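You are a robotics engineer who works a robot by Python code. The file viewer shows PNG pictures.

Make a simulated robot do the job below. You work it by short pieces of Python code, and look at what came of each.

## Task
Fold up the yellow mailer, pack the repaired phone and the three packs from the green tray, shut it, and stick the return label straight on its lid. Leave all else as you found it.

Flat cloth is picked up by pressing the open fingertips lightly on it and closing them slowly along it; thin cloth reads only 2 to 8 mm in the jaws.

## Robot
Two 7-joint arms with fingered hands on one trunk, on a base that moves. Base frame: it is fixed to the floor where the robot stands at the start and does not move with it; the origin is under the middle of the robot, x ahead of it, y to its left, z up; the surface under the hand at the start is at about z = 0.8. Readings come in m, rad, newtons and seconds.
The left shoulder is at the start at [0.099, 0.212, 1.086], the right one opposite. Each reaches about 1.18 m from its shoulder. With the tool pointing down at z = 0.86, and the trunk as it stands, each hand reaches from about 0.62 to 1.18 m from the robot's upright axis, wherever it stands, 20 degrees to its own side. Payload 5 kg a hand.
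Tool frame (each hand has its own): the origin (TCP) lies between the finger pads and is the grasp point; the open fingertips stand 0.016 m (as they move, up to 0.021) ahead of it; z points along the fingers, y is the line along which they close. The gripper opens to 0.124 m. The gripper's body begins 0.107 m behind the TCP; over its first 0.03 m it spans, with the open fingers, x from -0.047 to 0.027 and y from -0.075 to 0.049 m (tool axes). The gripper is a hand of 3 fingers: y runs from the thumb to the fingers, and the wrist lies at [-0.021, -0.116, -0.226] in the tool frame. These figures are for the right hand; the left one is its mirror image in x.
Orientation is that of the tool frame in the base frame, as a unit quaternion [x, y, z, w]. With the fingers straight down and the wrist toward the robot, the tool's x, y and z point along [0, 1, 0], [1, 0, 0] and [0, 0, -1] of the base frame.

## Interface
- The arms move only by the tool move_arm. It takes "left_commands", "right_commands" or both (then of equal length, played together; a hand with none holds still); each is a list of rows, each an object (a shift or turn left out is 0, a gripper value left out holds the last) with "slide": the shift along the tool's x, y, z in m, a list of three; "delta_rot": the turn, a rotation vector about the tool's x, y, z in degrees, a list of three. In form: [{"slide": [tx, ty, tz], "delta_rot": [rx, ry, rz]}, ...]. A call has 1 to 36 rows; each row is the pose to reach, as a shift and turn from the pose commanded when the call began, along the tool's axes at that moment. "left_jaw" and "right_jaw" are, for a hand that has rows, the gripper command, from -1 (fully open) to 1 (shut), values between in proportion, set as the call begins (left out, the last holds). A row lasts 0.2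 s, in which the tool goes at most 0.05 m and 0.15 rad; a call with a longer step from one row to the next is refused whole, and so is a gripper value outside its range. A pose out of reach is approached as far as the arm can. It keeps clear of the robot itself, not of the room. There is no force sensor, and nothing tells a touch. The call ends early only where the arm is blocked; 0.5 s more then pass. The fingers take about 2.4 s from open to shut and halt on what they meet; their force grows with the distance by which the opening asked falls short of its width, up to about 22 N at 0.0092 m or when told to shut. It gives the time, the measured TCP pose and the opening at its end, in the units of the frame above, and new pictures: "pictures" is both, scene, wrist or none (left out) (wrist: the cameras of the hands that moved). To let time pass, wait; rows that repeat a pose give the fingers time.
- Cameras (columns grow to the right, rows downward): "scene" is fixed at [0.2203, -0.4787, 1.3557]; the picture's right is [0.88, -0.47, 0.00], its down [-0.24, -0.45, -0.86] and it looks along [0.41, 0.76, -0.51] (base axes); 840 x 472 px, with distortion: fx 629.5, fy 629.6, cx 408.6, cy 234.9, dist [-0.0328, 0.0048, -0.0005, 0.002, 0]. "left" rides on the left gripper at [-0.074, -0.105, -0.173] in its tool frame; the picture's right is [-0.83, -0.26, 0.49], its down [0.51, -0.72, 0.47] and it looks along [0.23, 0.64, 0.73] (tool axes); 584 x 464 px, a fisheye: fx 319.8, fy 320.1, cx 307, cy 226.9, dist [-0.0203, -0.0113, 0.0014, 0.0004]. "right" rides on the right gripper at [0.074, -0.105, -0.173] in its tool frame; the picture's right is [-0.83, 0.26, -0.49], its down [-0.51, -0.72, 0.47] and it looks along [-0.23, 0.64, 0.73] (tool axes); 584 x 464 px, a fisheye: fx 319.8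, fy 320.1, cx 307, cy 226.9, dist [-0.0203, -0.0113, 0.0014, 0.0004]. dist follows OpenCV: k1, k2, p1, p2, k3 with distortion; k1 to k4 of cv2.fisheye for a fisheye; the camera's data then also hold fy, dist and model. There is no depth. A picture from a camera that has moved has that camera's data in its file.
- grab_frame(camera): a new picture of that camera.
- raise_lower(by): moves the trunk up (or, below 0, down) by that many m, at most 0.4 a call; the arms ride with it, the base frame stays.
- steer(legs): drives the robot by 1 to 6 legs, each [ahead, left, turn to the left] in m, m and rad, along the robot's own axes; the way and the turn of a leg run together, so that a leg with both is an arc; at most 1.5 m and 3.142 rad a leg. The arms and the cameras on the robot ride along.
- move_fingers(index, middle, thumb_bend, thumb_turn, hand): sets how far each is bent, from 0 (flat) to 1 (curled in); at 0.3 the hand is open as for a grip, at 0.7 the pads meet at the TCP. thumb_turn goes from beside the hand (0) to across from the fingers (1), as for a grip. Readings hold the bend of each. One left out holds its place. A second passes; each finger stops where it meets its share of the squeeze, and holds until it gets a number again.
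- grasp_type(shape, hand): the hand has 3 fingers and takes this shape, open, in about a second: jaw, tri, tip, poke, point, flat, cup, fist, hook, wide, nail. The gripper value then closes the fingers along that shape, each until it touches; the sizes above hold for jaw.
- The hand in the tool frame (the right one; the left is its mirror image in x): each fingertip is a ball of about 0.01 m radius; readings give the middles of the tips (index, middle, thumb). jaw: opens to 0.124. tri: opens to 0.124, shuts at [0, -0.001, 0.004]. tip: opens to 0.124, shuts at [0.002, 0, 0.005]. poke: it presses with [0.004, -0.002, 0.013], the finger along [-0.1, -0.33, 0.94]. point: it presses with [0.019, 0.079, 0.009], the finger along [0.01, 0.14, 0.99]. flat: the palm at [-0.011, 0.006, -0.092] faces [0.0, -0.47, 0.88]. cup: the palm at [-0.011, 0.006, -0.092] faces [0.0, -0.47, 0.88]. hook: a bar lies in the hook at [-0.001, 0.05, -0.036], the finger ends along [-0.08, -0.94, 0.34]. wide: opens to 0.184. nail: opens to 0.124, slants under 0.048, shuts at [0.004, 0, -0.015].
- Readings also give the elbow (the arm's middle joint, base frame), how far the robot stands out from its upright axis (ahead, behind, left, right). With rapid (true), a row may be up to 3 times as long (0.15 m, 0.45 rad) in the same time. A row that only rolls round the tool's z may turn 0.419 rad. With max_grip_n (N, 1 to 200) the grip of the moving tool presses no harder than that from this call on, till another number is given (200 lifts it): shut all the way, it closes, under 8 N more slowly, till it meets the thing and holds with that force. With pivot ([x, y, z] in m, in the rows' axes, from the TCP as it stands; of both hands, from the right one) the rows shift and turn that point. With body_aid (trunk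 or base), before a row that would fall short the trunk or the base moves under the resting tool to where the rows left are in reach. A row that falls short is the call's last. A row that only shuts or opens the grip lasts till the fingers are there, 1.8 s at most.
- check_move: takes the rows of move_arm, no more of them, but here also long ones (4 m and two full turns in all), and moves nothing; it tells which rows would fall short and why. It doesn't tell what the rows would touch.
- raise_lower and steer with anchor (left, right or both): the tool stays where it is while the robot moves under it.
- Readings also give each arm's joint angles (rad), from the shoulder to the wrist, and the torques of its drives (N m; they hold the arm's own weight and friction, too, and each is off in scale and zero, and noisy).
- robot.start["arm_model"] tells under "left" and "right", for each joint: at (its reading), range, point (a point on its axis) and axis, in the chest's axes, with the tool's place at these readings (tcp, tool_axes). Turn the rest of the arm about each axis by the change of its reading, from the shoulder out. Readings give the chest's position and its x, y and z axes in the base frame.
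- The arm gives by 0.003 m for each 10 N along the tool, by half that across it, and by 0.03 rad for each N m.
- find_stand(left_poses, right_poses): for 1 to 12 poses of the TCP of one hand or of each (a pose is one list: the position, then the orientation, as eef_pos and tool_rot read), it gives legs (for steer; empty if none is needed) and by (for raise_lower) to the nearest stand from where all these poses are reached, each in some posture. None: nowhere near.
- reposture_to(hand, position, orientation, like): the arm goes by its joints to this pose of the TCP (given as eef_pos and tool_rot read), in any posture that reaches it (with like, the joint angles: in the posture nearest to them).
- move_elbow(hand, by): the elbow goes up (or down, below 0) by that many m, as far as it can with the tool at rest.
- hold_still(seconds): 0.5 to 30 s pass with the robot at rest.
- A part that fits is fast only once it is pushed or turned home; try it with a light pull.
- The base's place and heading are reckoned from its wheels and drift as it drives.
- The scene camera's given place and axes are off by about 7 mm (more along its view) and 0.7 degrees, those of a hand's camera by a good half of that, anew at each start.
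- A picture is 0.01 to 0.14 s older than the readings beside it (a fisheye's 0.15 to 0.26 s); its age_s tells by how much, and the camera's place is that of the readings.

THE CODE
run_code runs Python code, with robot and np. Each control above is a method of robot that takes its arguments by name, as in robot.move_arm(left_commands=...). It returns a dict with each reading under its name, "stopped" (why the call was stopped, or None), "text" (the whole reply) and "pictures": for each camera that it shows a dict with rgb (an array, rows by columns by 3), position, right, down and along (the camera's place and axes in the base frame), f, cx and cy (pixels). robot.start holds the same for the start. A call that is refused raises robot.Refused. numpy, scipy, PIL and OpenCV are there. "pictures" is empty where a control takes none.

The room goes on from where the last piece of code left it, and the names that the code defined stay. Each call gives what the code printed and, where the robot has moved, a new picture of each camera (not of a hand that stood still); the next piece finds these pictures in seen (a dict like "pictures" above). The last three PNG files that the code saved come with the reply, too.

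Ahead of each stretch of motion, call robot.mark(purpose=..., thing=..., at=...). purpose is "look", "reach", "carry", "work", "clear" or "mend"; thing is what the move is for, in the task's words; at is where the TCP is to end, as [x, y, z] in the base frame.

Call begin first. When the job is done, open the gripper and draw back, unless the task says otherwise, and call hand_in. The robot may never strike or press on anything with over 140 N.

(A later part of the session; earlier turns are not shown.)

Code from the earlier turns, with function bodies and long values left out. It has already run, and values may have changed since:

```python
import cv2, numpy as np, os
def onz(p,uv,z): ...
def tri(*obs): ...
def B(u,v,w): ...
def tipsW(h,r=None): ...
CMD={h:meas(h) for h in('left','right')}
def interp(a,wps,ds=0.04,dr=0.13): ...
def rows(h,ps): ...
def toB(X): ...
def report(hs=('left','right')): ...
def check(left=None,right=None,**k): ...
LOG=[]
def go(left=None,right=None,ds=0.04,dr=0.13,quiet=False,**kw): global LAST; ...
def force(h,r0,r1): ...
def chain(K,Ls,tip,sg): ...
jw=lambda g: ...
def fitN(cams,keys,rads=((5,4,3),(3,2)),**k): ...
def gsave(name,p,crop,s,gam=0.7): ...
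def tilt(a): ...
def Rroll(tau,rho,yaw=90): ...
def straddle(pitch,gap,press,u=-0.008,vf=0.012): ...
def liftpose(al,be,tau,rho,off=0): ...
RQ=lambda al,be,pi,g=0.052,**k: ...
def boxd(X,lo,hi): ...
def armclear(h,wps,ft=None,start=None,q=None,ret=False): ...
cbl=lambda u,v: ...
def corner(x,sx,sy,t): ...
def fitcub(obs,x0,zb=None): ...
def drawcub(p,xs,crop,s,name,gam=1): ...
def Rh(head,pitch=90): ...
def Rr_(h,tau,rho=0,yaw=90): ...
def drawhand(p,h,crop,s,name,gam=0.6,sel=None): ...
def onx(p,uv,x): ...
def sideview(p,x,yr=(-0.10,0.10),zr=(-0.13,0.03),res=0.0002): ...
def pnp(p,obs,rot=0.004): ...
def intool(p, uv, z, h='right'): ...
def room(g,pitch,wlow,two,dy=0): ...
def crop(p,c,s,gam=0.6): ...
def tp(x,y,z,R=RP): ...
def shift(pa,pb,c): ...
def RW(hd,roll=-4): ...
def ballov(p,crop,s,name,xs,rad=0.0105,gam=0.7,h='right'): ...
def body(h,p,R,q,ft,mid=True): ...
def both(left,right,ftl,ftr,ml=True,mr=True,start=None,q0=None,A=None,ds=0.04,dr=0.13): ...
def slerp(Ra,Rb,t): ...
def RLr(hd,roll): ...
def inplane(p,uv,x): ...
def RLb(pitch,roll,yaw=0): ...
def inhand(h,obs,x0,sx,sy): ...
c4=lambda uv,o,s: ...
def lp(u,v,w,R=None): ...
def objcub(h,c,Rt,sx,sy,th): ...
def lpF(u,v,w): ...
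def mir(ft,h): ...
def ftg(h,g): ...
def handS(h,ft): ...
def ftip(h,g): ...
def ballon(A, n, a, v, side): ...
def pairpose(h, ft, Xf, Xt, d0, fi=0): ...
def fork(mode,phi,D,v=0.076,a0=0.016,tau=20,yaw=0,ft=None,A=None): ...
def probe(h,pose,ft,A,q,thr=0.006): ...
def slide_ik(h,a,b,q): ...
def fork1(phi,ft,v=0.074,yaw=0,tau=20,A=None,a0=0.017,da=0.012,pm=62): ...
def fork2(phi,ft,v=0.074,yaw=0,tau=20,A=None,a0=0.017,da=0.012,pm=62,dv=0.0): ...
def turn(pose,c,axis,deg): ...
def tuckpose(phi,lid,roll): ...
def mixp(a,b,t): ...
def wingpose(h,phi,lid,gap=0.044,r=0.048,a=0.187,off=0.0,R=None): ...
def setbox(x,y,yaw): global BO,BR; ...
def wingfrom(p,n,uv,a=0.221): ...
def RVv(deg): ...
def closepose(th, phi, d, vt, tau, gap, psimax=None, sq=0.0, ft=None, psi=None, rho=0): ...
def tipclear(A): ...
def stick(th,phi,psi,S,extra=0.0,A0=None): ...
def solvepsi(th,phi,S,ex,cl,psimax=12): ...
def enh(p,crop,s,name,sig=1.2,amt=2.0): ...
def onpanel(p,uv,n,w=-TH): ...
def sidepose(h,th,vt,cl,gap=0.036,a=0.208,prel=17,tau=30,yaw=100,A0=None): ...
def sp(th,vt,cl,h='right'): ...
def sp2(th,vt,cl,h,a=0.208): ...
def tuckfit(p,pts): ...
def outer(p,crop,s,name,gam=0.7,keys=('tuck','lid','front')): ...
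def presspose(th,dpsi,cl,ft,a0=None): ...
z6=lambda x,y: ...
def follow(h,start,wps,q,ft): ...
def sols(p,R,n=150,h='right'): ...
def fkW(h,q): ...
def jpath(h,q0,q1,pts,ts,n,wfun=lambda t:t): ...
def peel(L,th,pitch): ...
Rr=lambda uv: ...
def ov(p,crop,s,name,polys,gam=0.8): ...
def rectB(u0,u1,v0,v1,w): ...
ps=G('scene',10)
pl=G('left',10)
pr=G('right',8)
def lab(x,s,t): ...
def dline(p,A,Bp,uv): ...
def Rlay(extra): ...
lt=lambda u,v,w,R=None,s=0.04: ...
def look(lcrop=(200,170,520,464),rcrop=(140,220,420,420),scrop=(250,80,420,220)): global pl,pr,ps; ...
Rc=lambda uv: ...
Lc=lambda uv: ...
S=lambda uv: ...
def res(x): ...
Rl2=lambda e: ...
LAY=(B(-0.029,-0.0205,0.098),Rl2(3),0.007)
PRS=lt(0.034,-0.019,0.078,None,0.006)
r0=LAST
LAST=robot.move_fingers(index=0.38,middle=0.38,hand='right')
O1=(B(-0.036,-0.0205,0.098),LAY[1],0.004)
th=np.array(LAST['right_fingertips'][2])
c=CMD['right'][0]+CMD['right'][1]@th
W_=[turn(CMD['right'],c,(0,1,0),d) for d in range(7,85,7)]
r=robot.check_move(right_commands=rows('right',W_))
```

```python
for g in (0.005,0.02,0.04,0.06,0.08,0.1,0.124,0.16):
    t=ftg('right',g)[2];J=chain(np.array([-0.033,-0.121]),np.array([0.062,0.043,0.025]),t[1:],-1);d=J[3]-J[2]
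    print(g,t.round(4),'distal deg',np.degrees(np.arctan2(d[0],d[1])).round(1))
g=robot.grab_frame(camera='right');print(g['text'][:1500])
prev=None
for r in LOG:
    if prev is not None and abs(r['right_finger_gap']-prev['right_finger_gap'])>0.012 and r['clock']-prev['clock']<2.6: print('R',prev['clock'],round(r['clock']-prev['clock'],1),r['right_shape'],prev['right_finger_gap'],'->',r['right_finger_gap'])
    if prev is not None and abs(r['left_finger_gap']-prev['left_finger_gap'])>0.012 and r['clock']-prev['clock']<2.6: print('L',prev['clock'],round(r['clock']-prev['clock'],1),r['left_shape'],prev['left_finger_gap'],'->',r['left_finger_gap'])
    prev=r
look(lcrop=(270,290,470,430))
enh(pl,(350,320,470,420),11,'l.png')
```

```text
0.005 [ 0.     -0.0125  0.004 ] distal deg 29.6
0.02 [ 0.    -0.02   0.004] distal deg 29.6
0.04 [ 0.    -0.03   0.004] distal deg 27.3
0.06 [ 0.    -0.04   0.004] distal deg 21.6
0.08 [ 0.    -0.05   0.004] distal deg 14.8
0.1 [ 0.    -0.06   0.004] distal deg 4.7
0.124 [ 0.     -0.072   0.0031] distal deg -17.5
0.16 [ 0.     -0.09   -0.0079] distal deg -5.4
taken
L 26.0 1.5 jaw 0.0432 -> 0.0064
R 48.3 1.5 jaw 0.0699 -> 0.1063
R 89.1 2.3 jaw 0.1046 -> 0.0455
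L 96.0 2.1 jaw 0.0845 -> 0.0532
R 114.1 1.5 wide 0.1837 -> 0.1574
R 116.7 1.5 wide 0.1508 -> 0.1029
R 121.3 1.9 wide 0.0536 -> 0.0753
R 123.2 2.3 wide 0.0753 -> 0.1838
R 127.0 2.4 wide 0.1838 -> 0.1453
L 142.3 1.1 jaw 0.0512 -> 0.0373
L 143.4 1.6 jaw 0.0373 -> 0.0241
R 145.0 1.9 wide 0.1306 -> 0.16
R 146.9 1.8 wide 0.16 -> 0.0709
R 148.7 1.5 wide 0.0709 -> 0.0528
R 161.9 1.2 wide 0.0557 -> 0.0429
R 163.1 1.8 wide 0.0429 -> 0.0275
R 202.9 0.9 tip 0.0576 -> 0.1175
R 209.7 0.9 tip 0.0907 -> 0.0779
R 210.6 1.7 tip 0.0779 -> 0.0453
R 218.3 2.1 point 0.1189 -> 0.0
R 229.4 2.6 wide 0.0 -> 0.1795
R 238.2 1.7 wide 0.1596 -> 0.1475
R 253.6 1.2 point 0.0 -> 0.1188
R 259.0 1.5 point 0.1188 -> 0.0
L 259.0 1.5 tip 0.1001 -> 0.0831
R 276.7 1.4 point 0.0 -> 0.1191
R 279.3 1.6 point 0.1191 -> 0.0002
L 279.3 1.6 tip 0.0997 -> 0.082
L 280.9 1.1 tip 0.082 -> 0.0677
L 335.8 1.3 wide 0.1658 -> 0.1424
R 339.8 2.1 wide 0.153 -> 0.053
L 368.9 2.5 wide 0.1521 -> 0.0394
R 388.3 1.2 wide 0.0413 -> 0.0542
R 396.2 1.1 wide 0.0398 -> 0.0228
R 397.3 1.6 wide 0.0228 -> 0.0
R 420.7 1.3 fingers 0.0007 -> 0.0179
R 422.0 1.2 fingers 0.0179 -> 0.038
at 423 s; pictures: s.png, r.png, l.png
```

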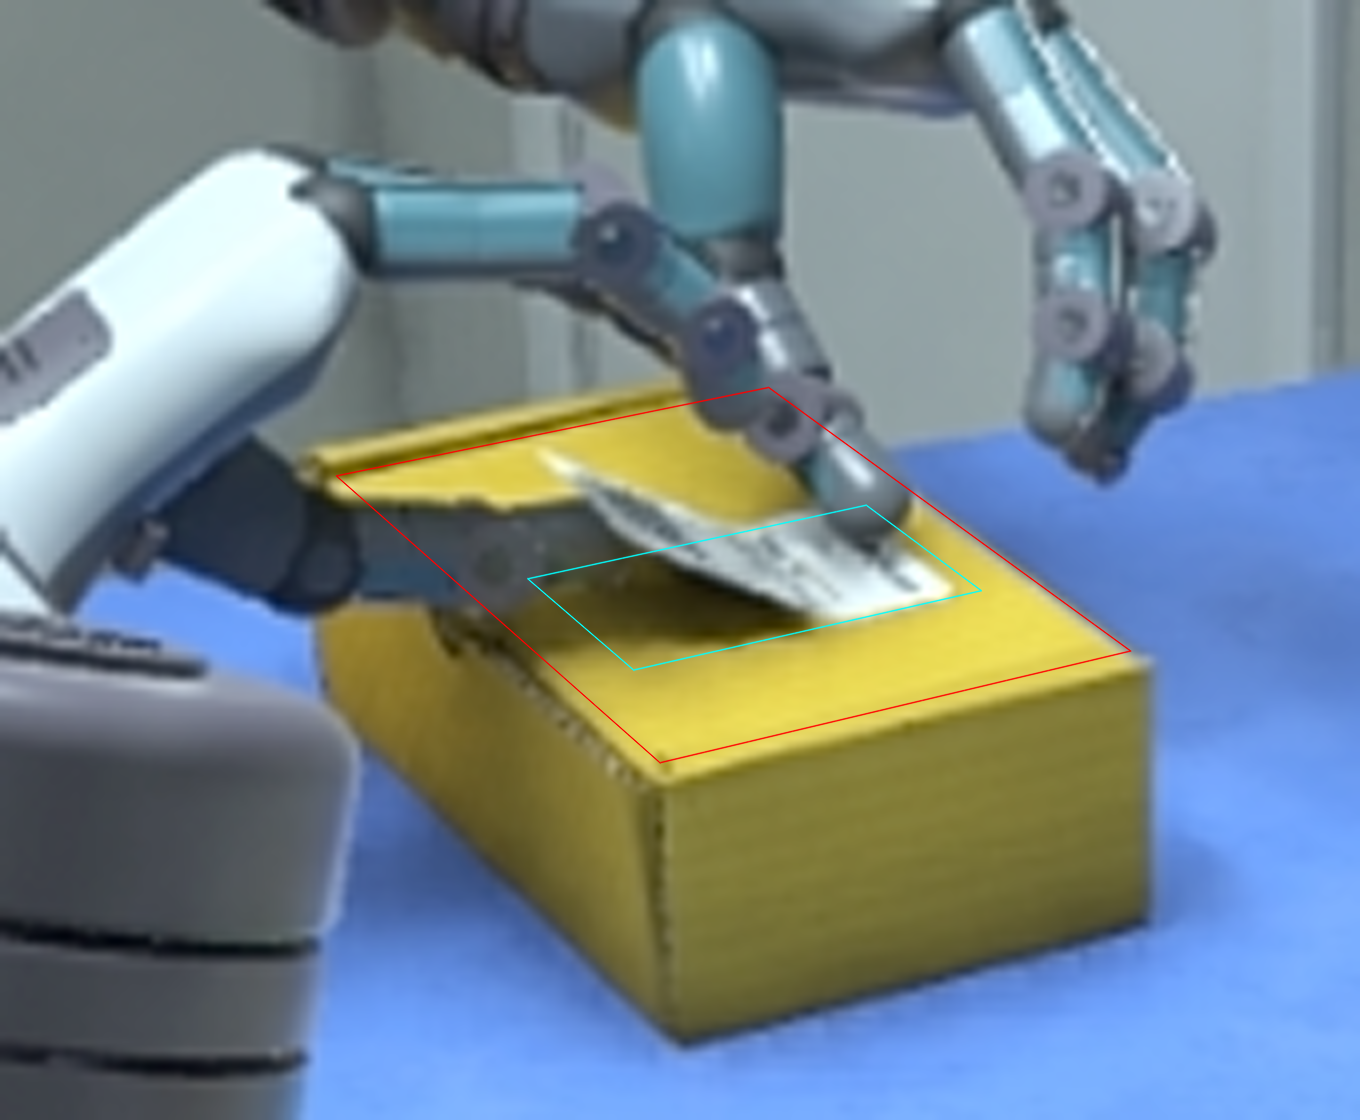

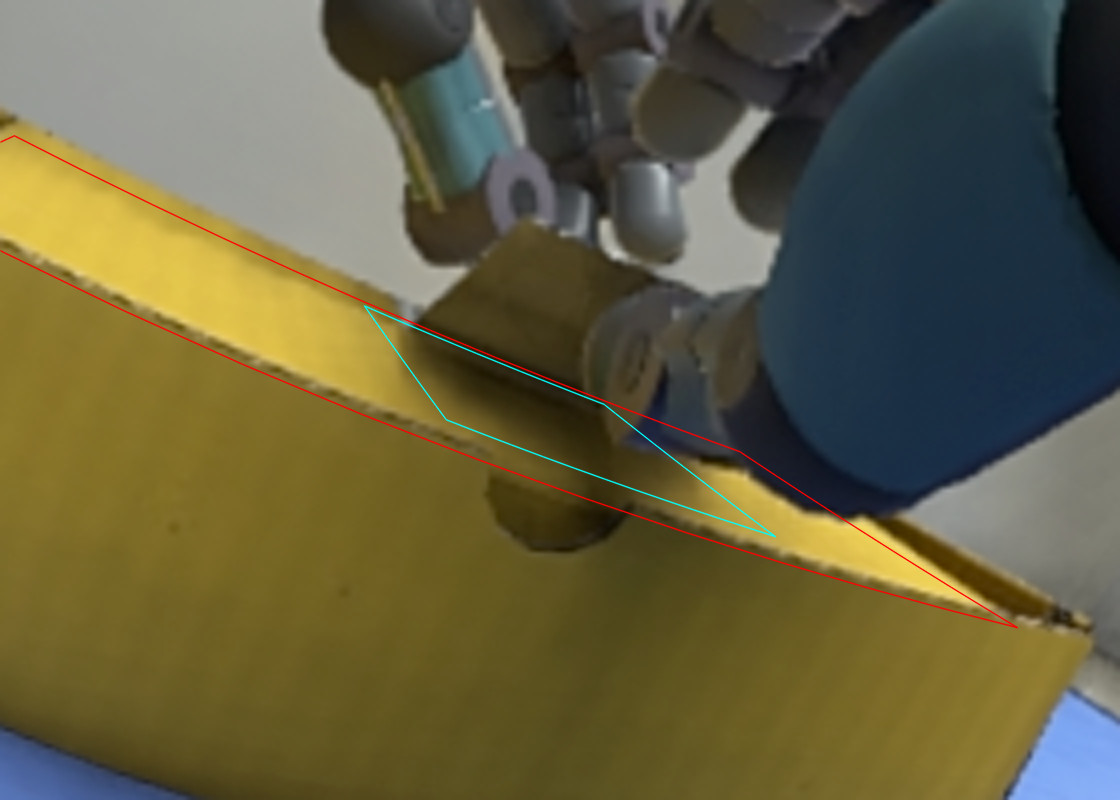

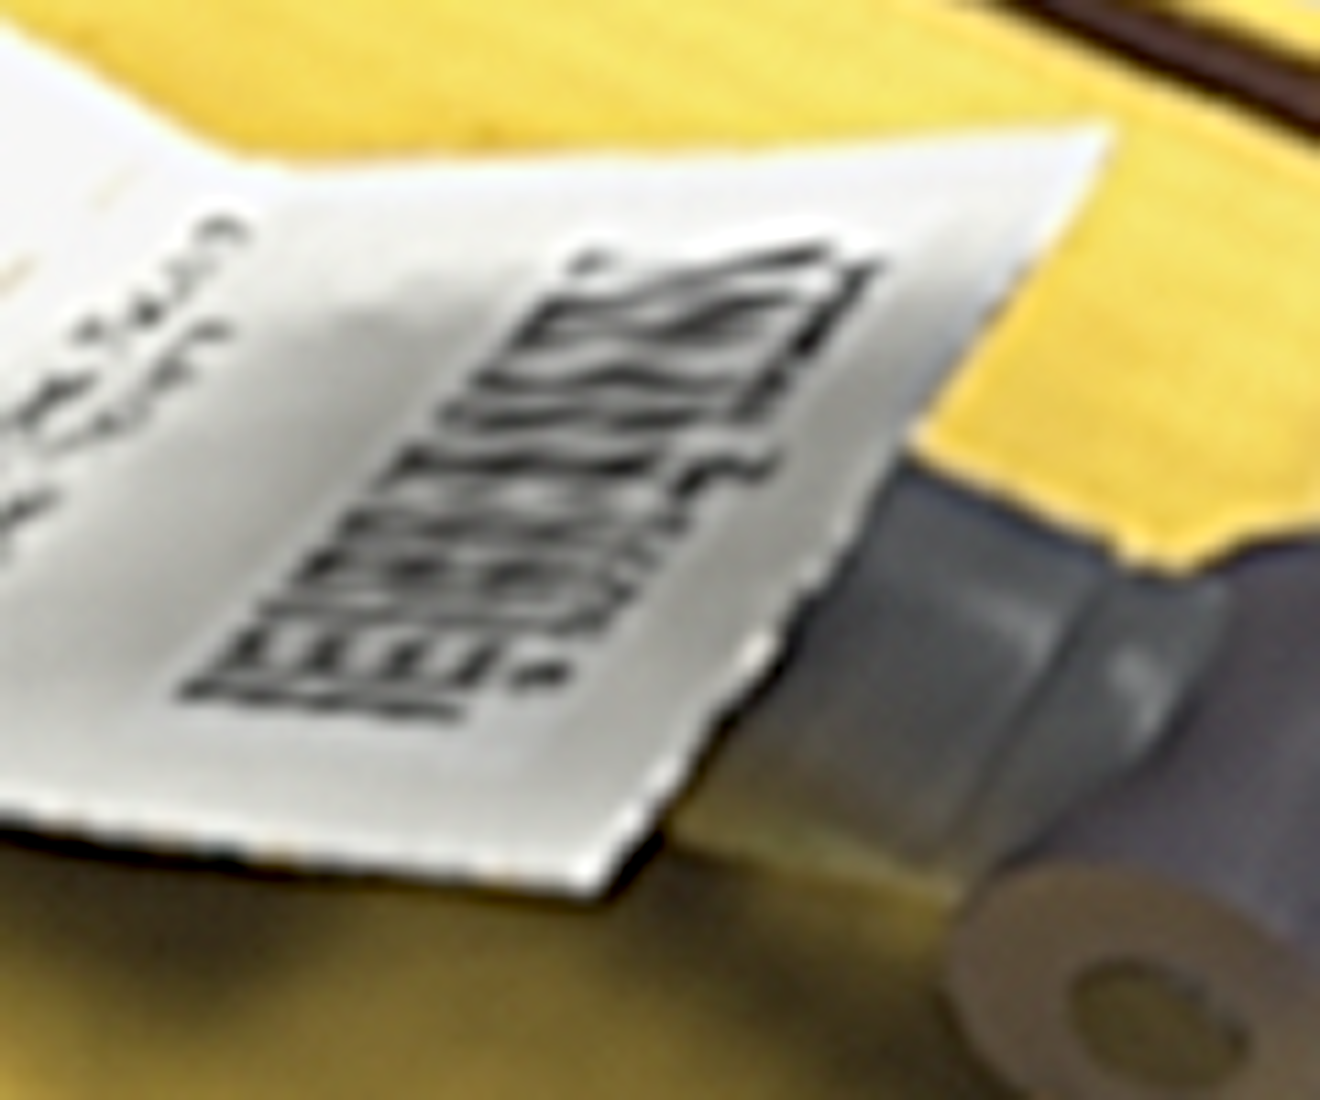

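```python
b=B(-0.0035,0,0);setbox(b[0],b[1],2.3)
print('kinks',toB(onz(pl,Lc([(690,660),(480,875),(545,588),(330,762)]),0.8025+0.0672)).round(4).tolist())
NL,e=tri((pl,Lc((818,922))),(pr,Rc((530,221))),(ps,S((535,447))));print('NL',toB(NL).round(4),e)
print('thumb',toB(tipsW('right')[2]).round(4),'left thumb',toB(tipsW('left')[2]).round(4))
th0=np.array(LAST['right_fingertips'][2]);th0=np.array([0.0008,-0.0110,0.003])
def rt(u,v,w,dp,th,s=0.04):
    R=RVv(dp)@LAY[1];return (B(u,v,w)-R@th,R,s)
S1=rt(-0.0275,-0.018,0.0925,8,th0,0.006)
FTL=np.array(LAST['left_fingertips'])
for y in (0.04,0.06):
    ft=ftg('right',2*y-0.02);ft[2]=th0;both(None,[S1],FTL,ft)
for g in (0.04,0.05,0.06,0.08):
    ft=ftg('right',g);print(g,end=' ');both(None,[rt(-0.0275,-0.018,0.0905,8,ft[2])],FTL,ft,start={'left':CMD['left'],'right':rt(-0.0275,-0.018,0.0905,8,ft[2])})
check(right=[S1,rt(-0.0275,-0.018,0.0905,8,ftg('right',0.06)[2])])
```

```text
kinks [[0.0115, -0.0477, 0.0672], [0.0111, 0.0114, 0.0672], [0.0424, -0.0482, 0.0672], [0.0423, 0.0086, 0.0672]]
NL [-0.0369  0.0118  0.0982] [array([ 2.6, -3.8]), array([-3.1,  0. ]), array([-0.1,  0.2])]
thumb [-0.0359 -0.0179  0.0852] left thumb [ 0.037  -0.0201  0.0808]
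{'left': 1, 'right': 2} {'l-back': (13, 'thumbtip', 0), 'l-lid': (-1, 'thumbtip', 0), 'r-front': (13, 'thumb2', 0), 'r-lid': (12, 'thumbtip', 0), 'r-tuck': (13, 'thumb2', 0), 'l-r': (25, 'thumb2/indextip', 1)} margins {'left': np.float64(0.4), 'right': np.float64(-0.0)} {'left': [2.47, 0.57, -2.16, 1.67, 1.08, 0.16, 1.32], 'right': [2.03, 0.81, -1.75, 2.32, 2.86, 1.59, -1.37]}
{'left': 1, 'right': 2} {'l-back': (13, 'thumbtip', 0), 'l-lid': (-1, 'thumbtip', 0), 'r-front': (13, 'thumb2', 0), 'r-lid': (12, 'thumbtip', 0), 'r-tuck': (13, 'thumb2', 0)} margins {'left': np.float64(0.4), 'right': np.float64(-0.0)} {'left': [2.47, 0.57, -2.16, 1.67, 1.08, 0.16, 1.32], 'right': [2.03, 0.81, -1.75, 2.32, 2.86, 1.59, -1.37]}
0.04 {'left': 1, 'right': 1} {'l-back': (13, 'thumbtip', 0), 'l-lid': (-1, 'thumbtip', 0), 'r-front': (19, 'thumb2', 0), 'r-lid': (13, 'thumbtip', 0), 'r-tuck': (19, 'thumb2', 0), 'l-r': (27, 'thumb2/indextip', 0)} margins {'left': np.float64(0.4), 'right': np.float64(-0.01)} {'left': [2.47, 0.57, -2.16, 1.67, 1.08, 0.16, 1.32], 'right': [1.96, 0.82, -1.63, 2.31, 2.86, 1.55, -1.44]}
0.05 {'left': 1, 'right': 1} {'l-back': (13, 'thumbtip', 0), 'l-lid': (-1, 'thumbtip', 0), 'r-front': (20, 'thumb2', 0), 'r-lid': (13, 'thumbtip', 0), 'r-tuck': (20, 'thumb2', 0)} margins {'left': np.float64(0.4), 'right': np.float64(-0.01)} {'left': [2.47, 0.57, -2.16, 1.67, 1.08, 0.16, 1.32], 'right': [1.94, 0.82, -1.59, 2.31, 2.86, 1.54, -1.46]}
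0.06 {'left': 1, 'right': 1} {'l-back': (13, 'thumbtip', 0), 'l-lid': (-1, 'thumbtip', 0), 'r-front': (21, 'thumb2', 0), 'r-lid': (13, 'thumbtip', 0), 'r-tuck': (21, 'thumb2', 0)} margins {'left': np.float64(0.4), 'right': np.float64(-0.01)} {'left': [2.47, 0.57, -2.16, 1.67, 1.08, 0.16, 1.32], 'right': [1.92, 0.82, -1.56, 2.3, 2.86, 1.53, -1.48]}
0.08 {'left': 1, 'right': 1} {'l-back': (13, 'thumbtip', 0), 'l-lid': (-1, 'thumbtip', 0), 'r-front': (24, 'thumb2', 0), 'r-lid': (13, 'thumbtip', 0), 'r-tuck': (24, 'thumb2', 0)} margins {'left': np.float64(0.4), 'right': np.float64(-0.01)} {'left': [2.47, 0.57, -2.16, 1.67, 1.08, 0.16, 1.32], 'right': [1.88, 0.82, -1.5, 2.29, 2.86, 1.51, -1.53]}
3 rows: every row is in reach
right fingertips at the last pose, as now bent (base frame): [[0.668, 0.566, 0.956], [0.666, 0.541, 0.952], [0.632, 0.563, 0.916]]
at 423 s; pictures: scene
```

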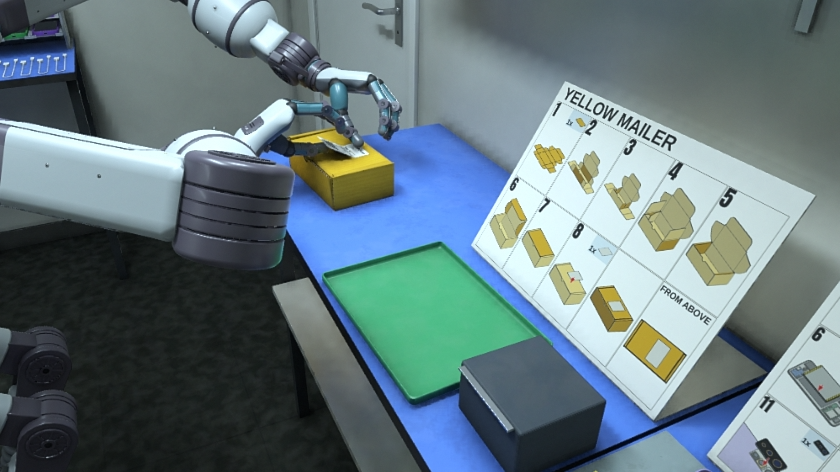

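```python
S1=rt(-0.0275,-0.018,0.0925,5,th0,0.006)
robot.mark(purpose='mend',thing='return label',at=S1[0].tolist())
go(right=[S1])
print(LAST['right_fingertips'],LAST['left_fingertips'],toB(tipsW('left')[2]))
look()
```

```text
t 424.9 stopped: None
right tcp [0.6185 0.5632 0.9062] B [-0.0247 -0.0195  0.1037] err mm [-0.9  0.4  0.6] rot err deg [-0.01 -0.15  0.02] gap 0.0517 bend [0.4, 0.39, 0.69, 1.0]
   tipsB [[0.0122, -0.0177, 0.1466], [0.0123, -0.0427, 0.1452], [-0.0292, -0.0183, 0.0945]] q [2.124, 0.787, -1.888, 2.32, 2.82, 1.632, -1.271] tau [33.13, 3.75, 14.0, 2.57, -1.73, -0.12, 0.01] elbow [0.3342, 0.1226, 1.0503]
[[0.0079, 0.0557, 0.0057], [-0.0171, 0.0573, 0.0072], [0.0001, -0.0102, 0.0015]] [[-0.0089, 0.0257, 0.0036], [0.0164, 0.0264, 0.0048], [-0.0005, -0.0288, 0.0045]] [ 0.0367 -0.0194  0.0806]
at 427 s; pictures: scene, right, s.png, l.png, r.png
```

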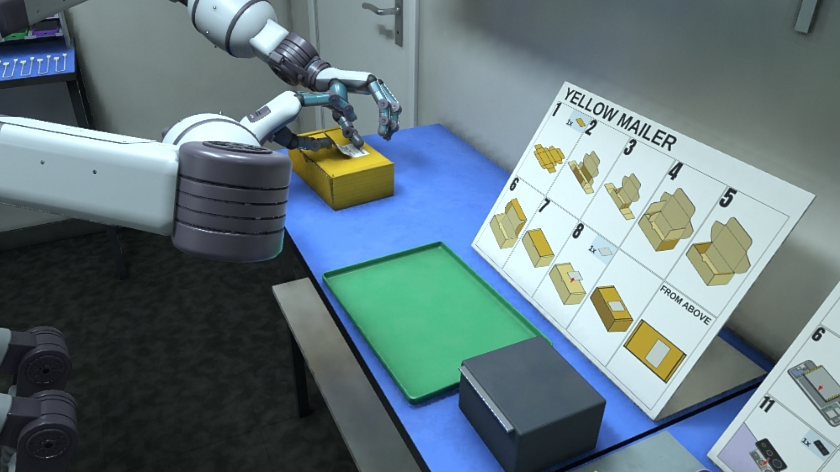

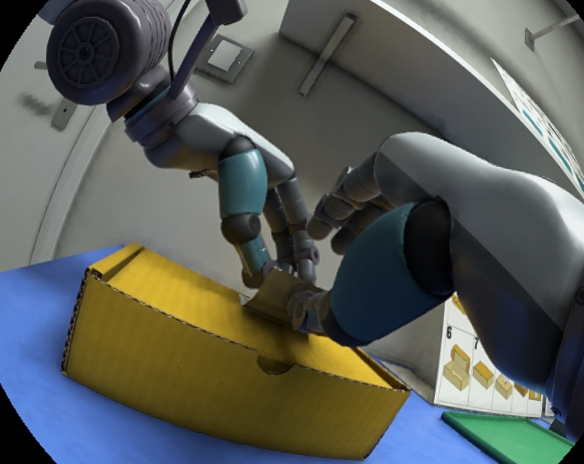

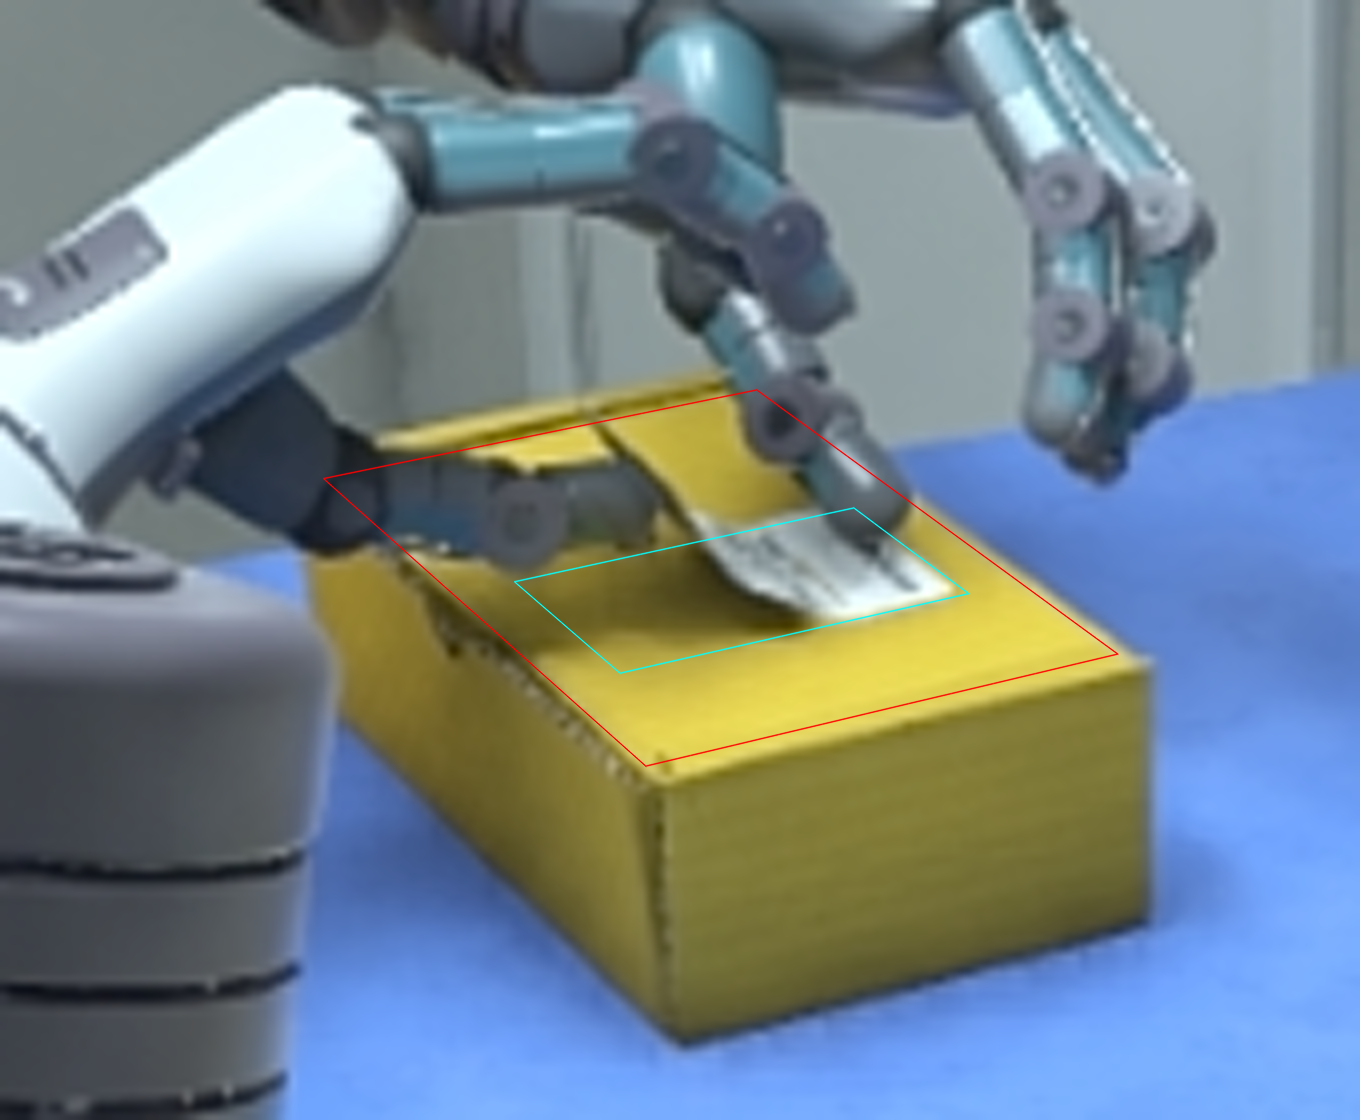

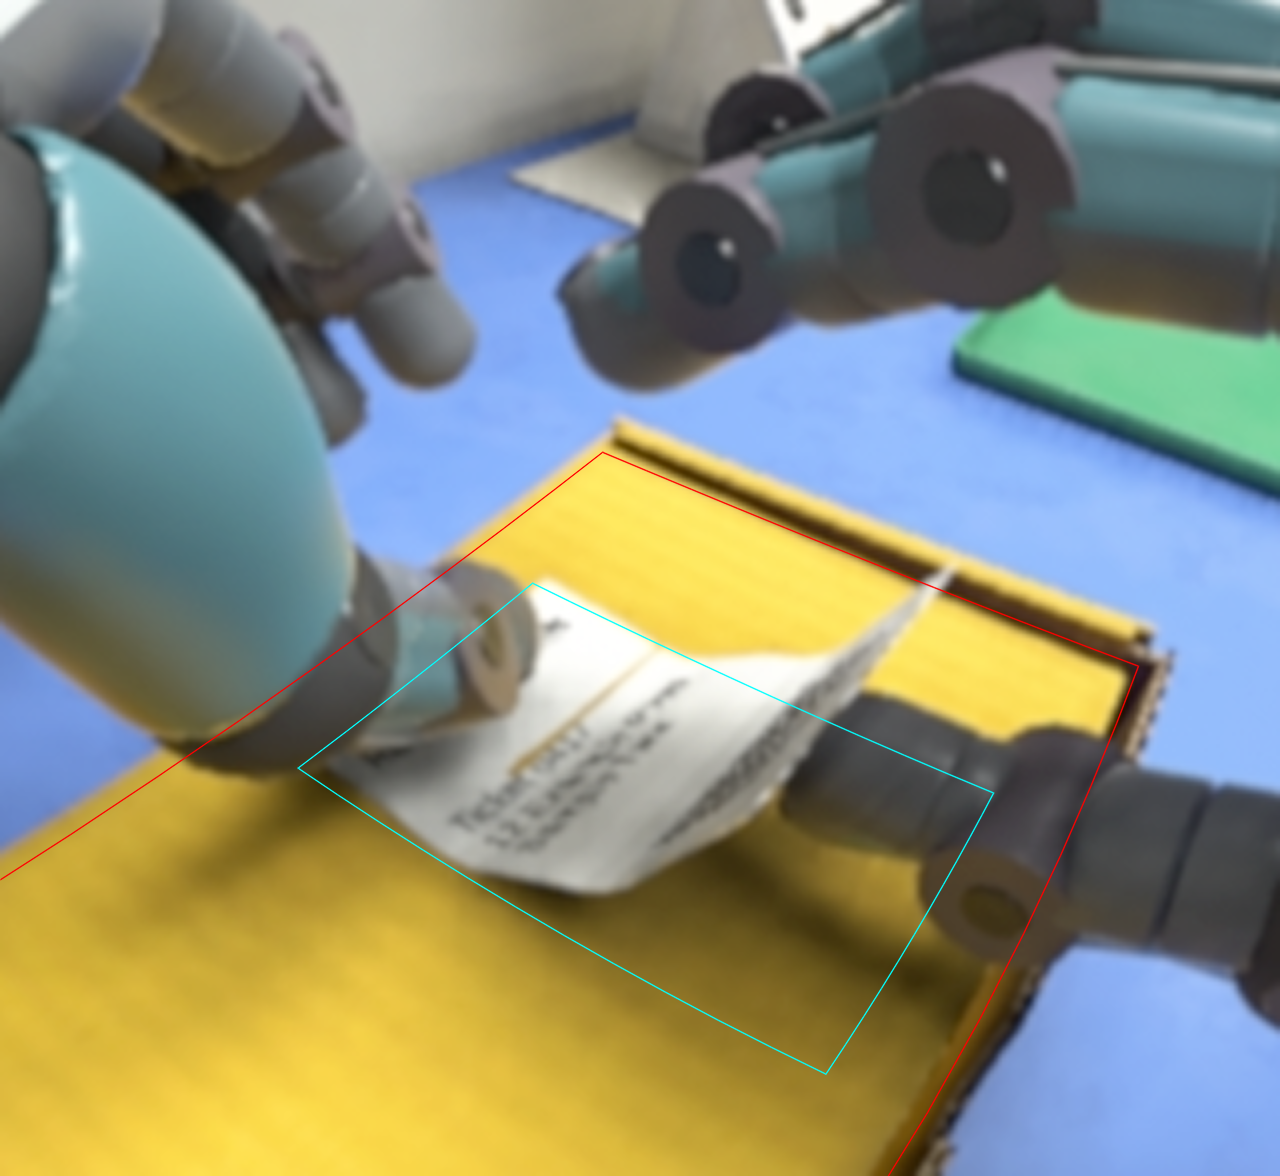

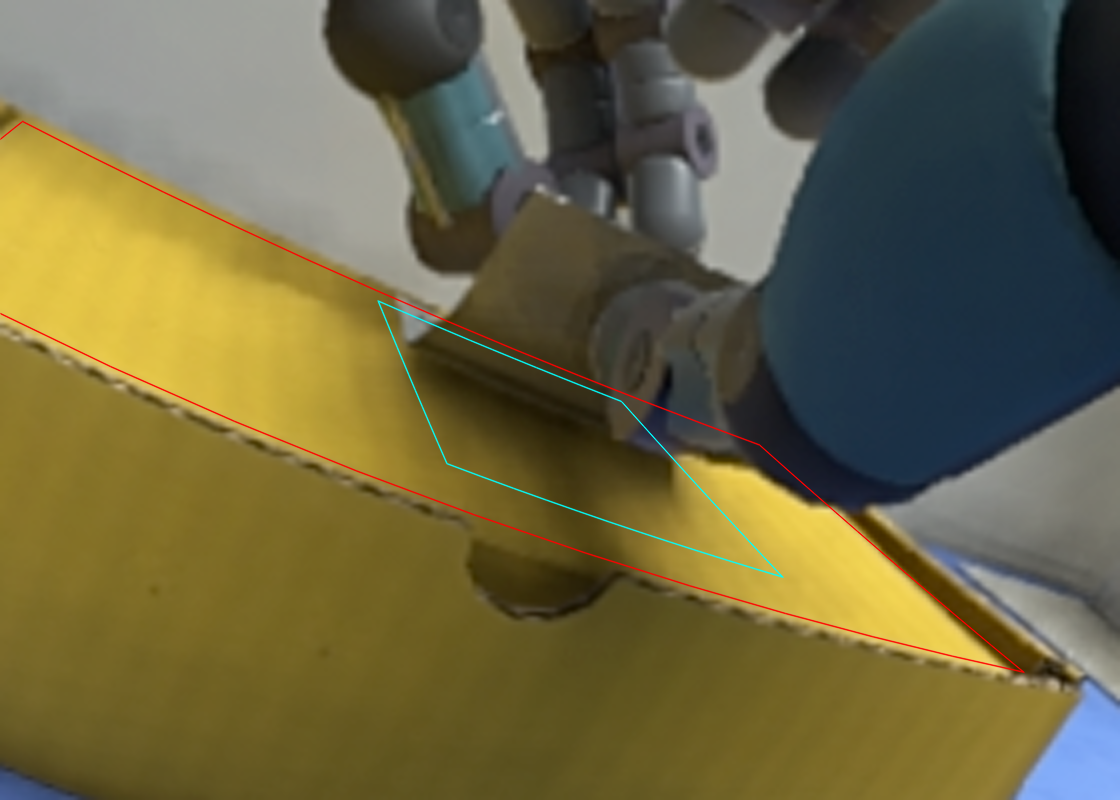

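```python
ft=ftg('right',0.05)
S2=rt(-0.029,-0.018,0.0905,5,ft[2],0.0065)
print(len(interp(CMD['right'],[S2])))
robot.mark(purpose='mend',thing='return label',at=S2[0].tolist())
go(right=[S2],right_jaw=jw(0.05))
print(LAST['right_fingertips'],LAST['left_fingertips'],toB(tipsW('left')[2]))
look()
```

```text
4
t 428.3 stopped: None
right tcp [0.6294 0.5611 0.9244] B [-0.0138 -0.022   0.1219] err mm [-1.4 -0.4  0.5] rot err deg [-0.08 -0.14 -0.2 ] gap 0.0484 bend [0.53, 0.54, 0.54, 1.0]
   tipsB [[0.0102, -0.0175, 0.1483], [0.0082, -0.0419, 0.1458], [-0.03, -0.0177, 0.0917]] q [2.131, 0.799, -1.841, 2.307, 2.855, 1.595, -1.299] tau [34.35, 4.5, 14.02, 1.82, -1.66, 0.04, -0.08] elbow [0.3309, 0.1171, 1.0535]
[[0.0084, 0.0347, 0.0045], [-0.0162, 0.0341, 0.005], [0.0007, -0.0343, 0.0039]] [[-0.0089, 0.0257, 0.0036], [0.0164, 0.0264, 0.0048], [0.0003, -0.0281, 0.0022]] [ 0.0381 -0.0175  0.0816]
at 430 s; pictures: scene, right, s.png, l.png, r.png
```

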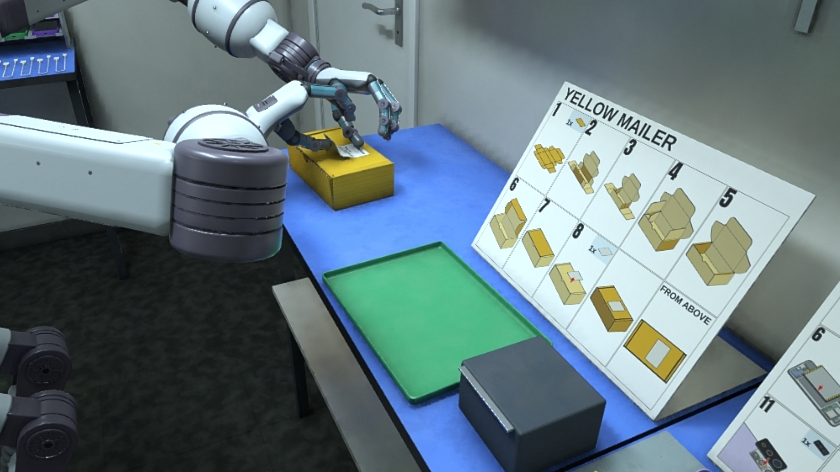

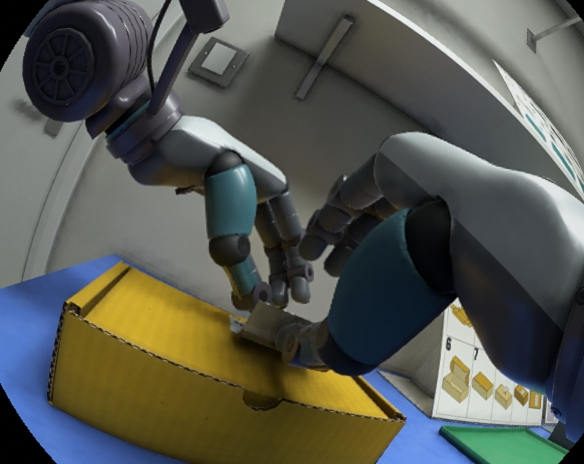

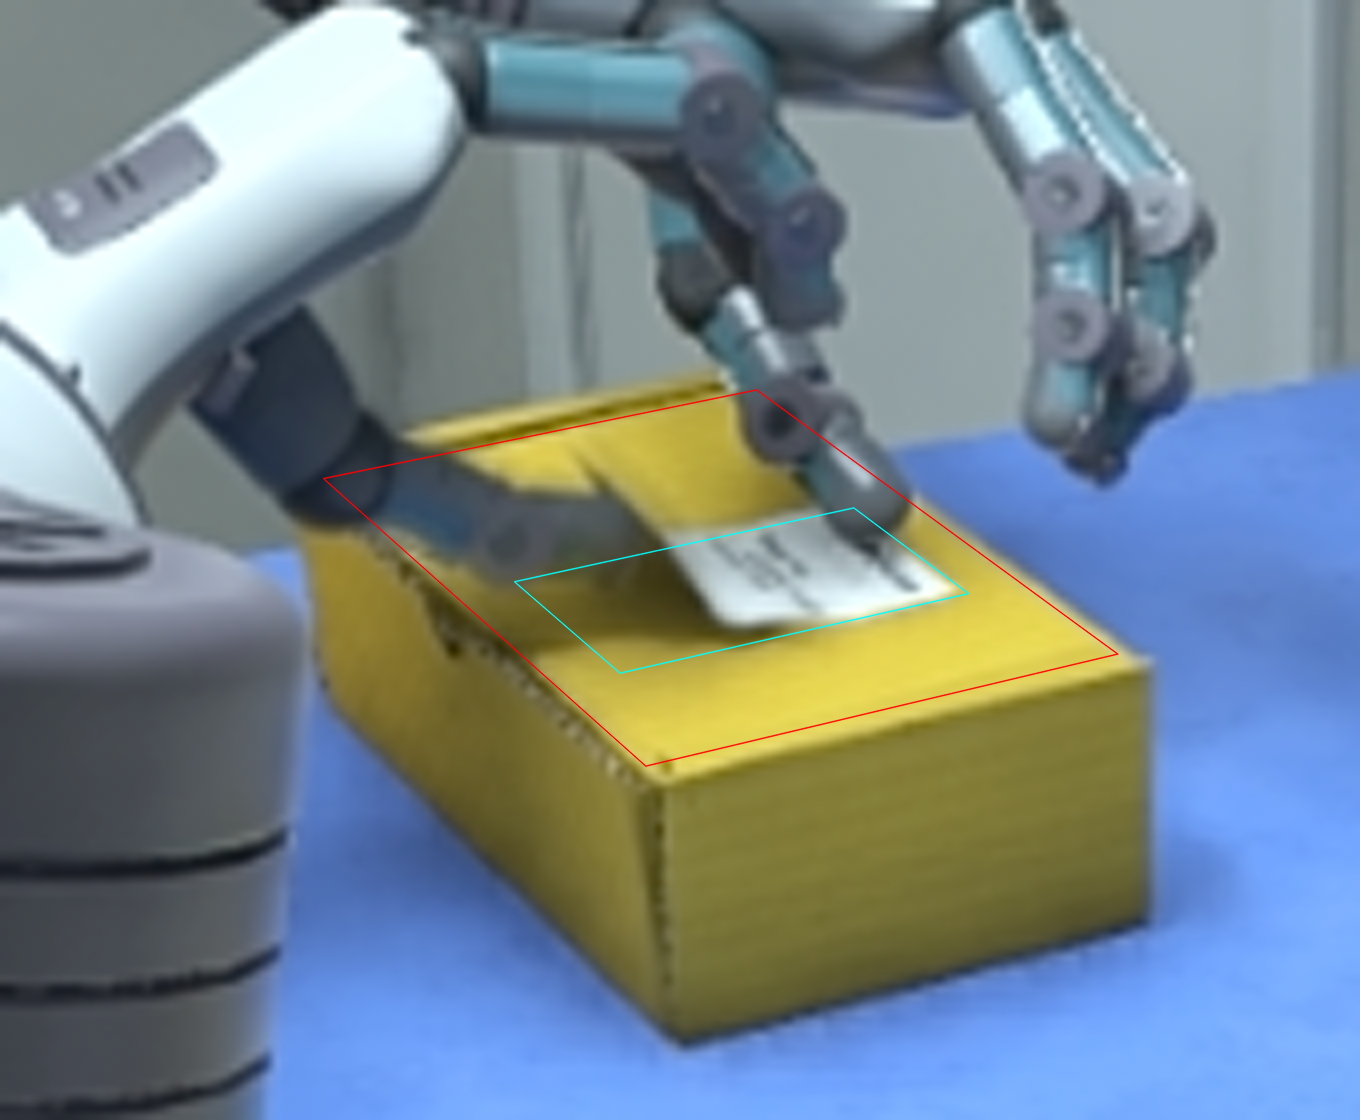

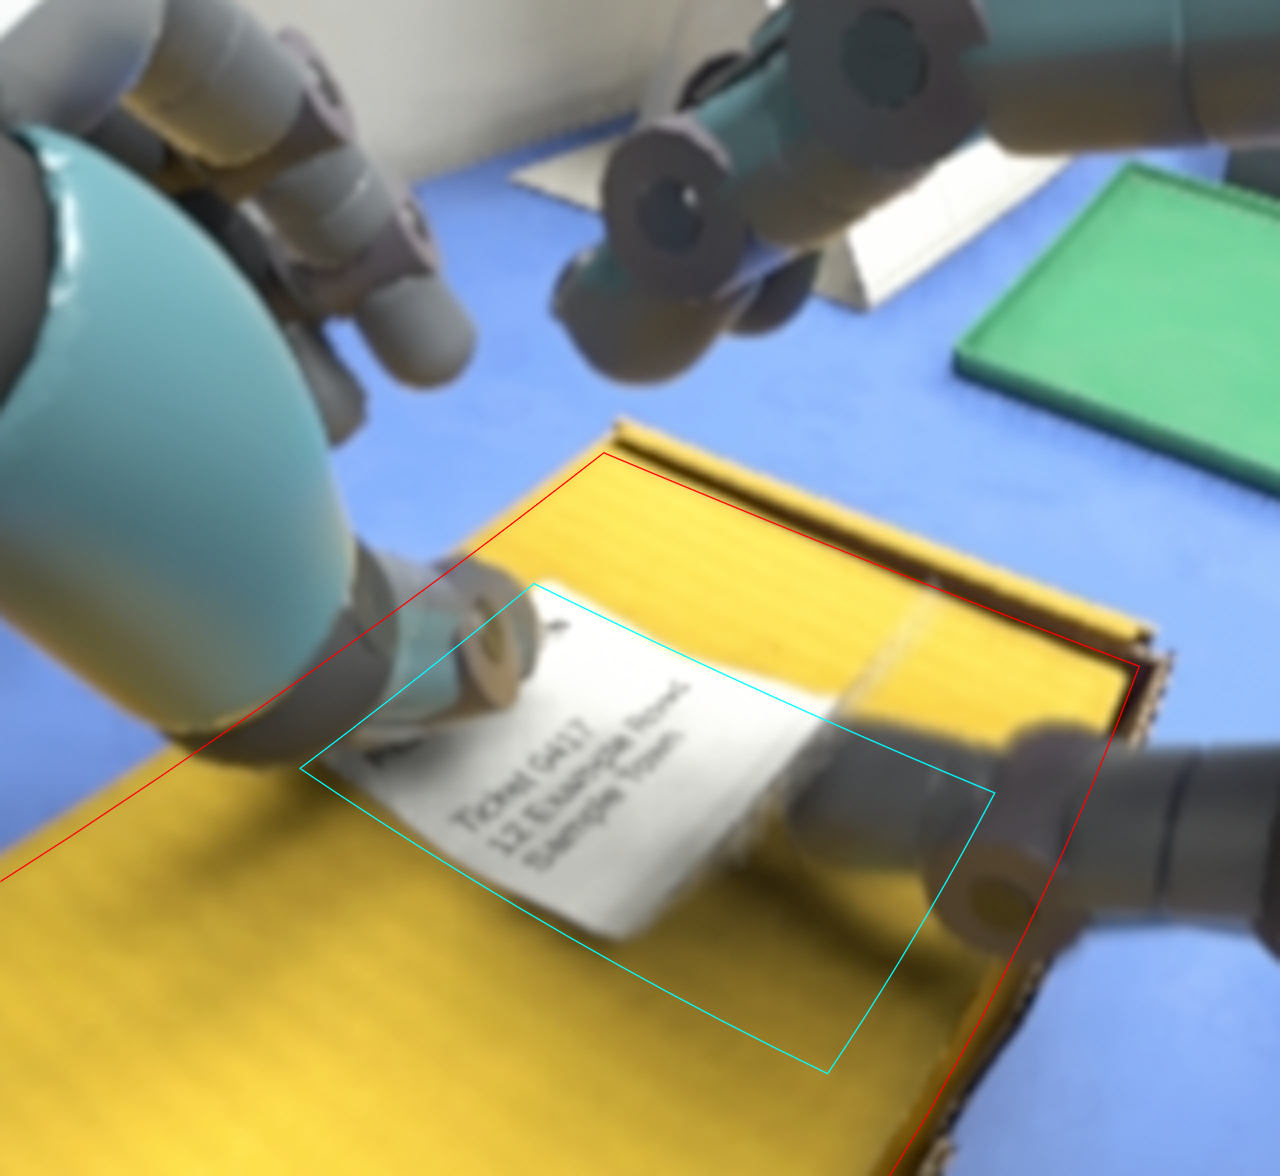

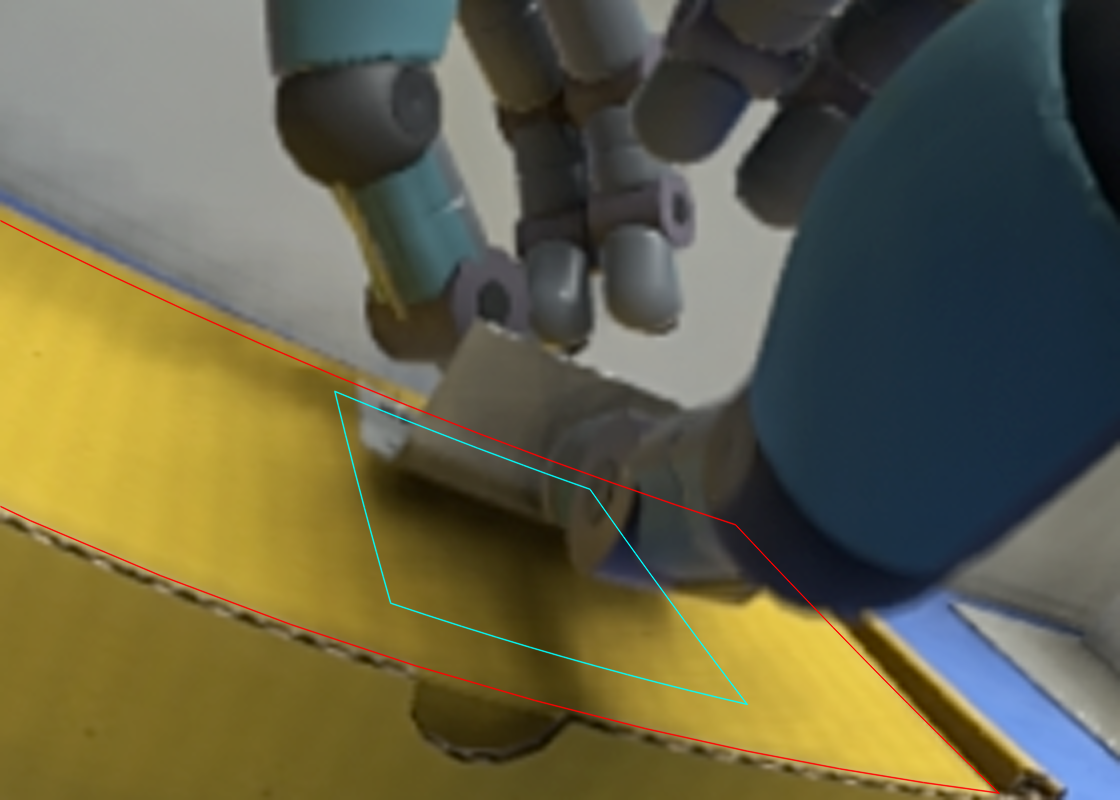

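```python
LAST=robot.hold_still(seconds=0.5);LOG.append(LAST);report();print(LAST['right_fingertips'])
look()
enh(pl,(330,300,480,420),9,'l.png')
enh(ps,(290,115,390,175),13,'s.png')
gsave('r.png',pr,(210,280,350,390),9,0.6)
```

```text
t 432.6 stopped: None
left tcp [0.7033 0.5563 0.898 ] B [ 0.0598 -0.0297  0.0955] err mm [-0.2  0.5  3.2] rot err deg [0.16 0.15 0.08] gap 0.0323 bend [0.6, 0.59, 0.6, 1.0]
   tipsB [[0.0738, -0.0495, 0.1084], [0.0902, -0.0375, 0.0932], [0.038, -0.0185, 0.0813]] q [2.48, 0.564, -2.166, 1.667, 1.079, 0.159, 1.326] tau [25.56, -4.28, 23.03, -3.43, -0.14, -0.31, -0.53] elbow [0.3803, 1.0908, 1.1856]
right tcp [0.6296 0.5609 0.9241] B [-0.0137 -0.0222  0.1216] err mm [-1.2 -0.6  0.2] rot err deg [-0.05 -0.11  0.09] gap 0.0502 bend [0.53, 0.54, 0.53, 1.0]
   tipsB [[0.0104, -0.0176, 0.148], [0.0085, -0.042, 0.1454], [-0.0322, -0.0186, 0.0911]] q [2.129, 0.799, -1.843, 2.306, 2.854, 1.595, -1.297] tau [33.46, 4.5, 14.29, 1.25, -1.55, 0.31, -0.15] elbow [0.3309, 0.1171, 1.0535]
[[0.0084, 0.0347, 0.0045], [-0.0162, 0.0341, 0.005], [-0.0001, -0.0358, 0.0021]]
at 435 s; pictures: scene, left, l.png, s.png, r.png
```

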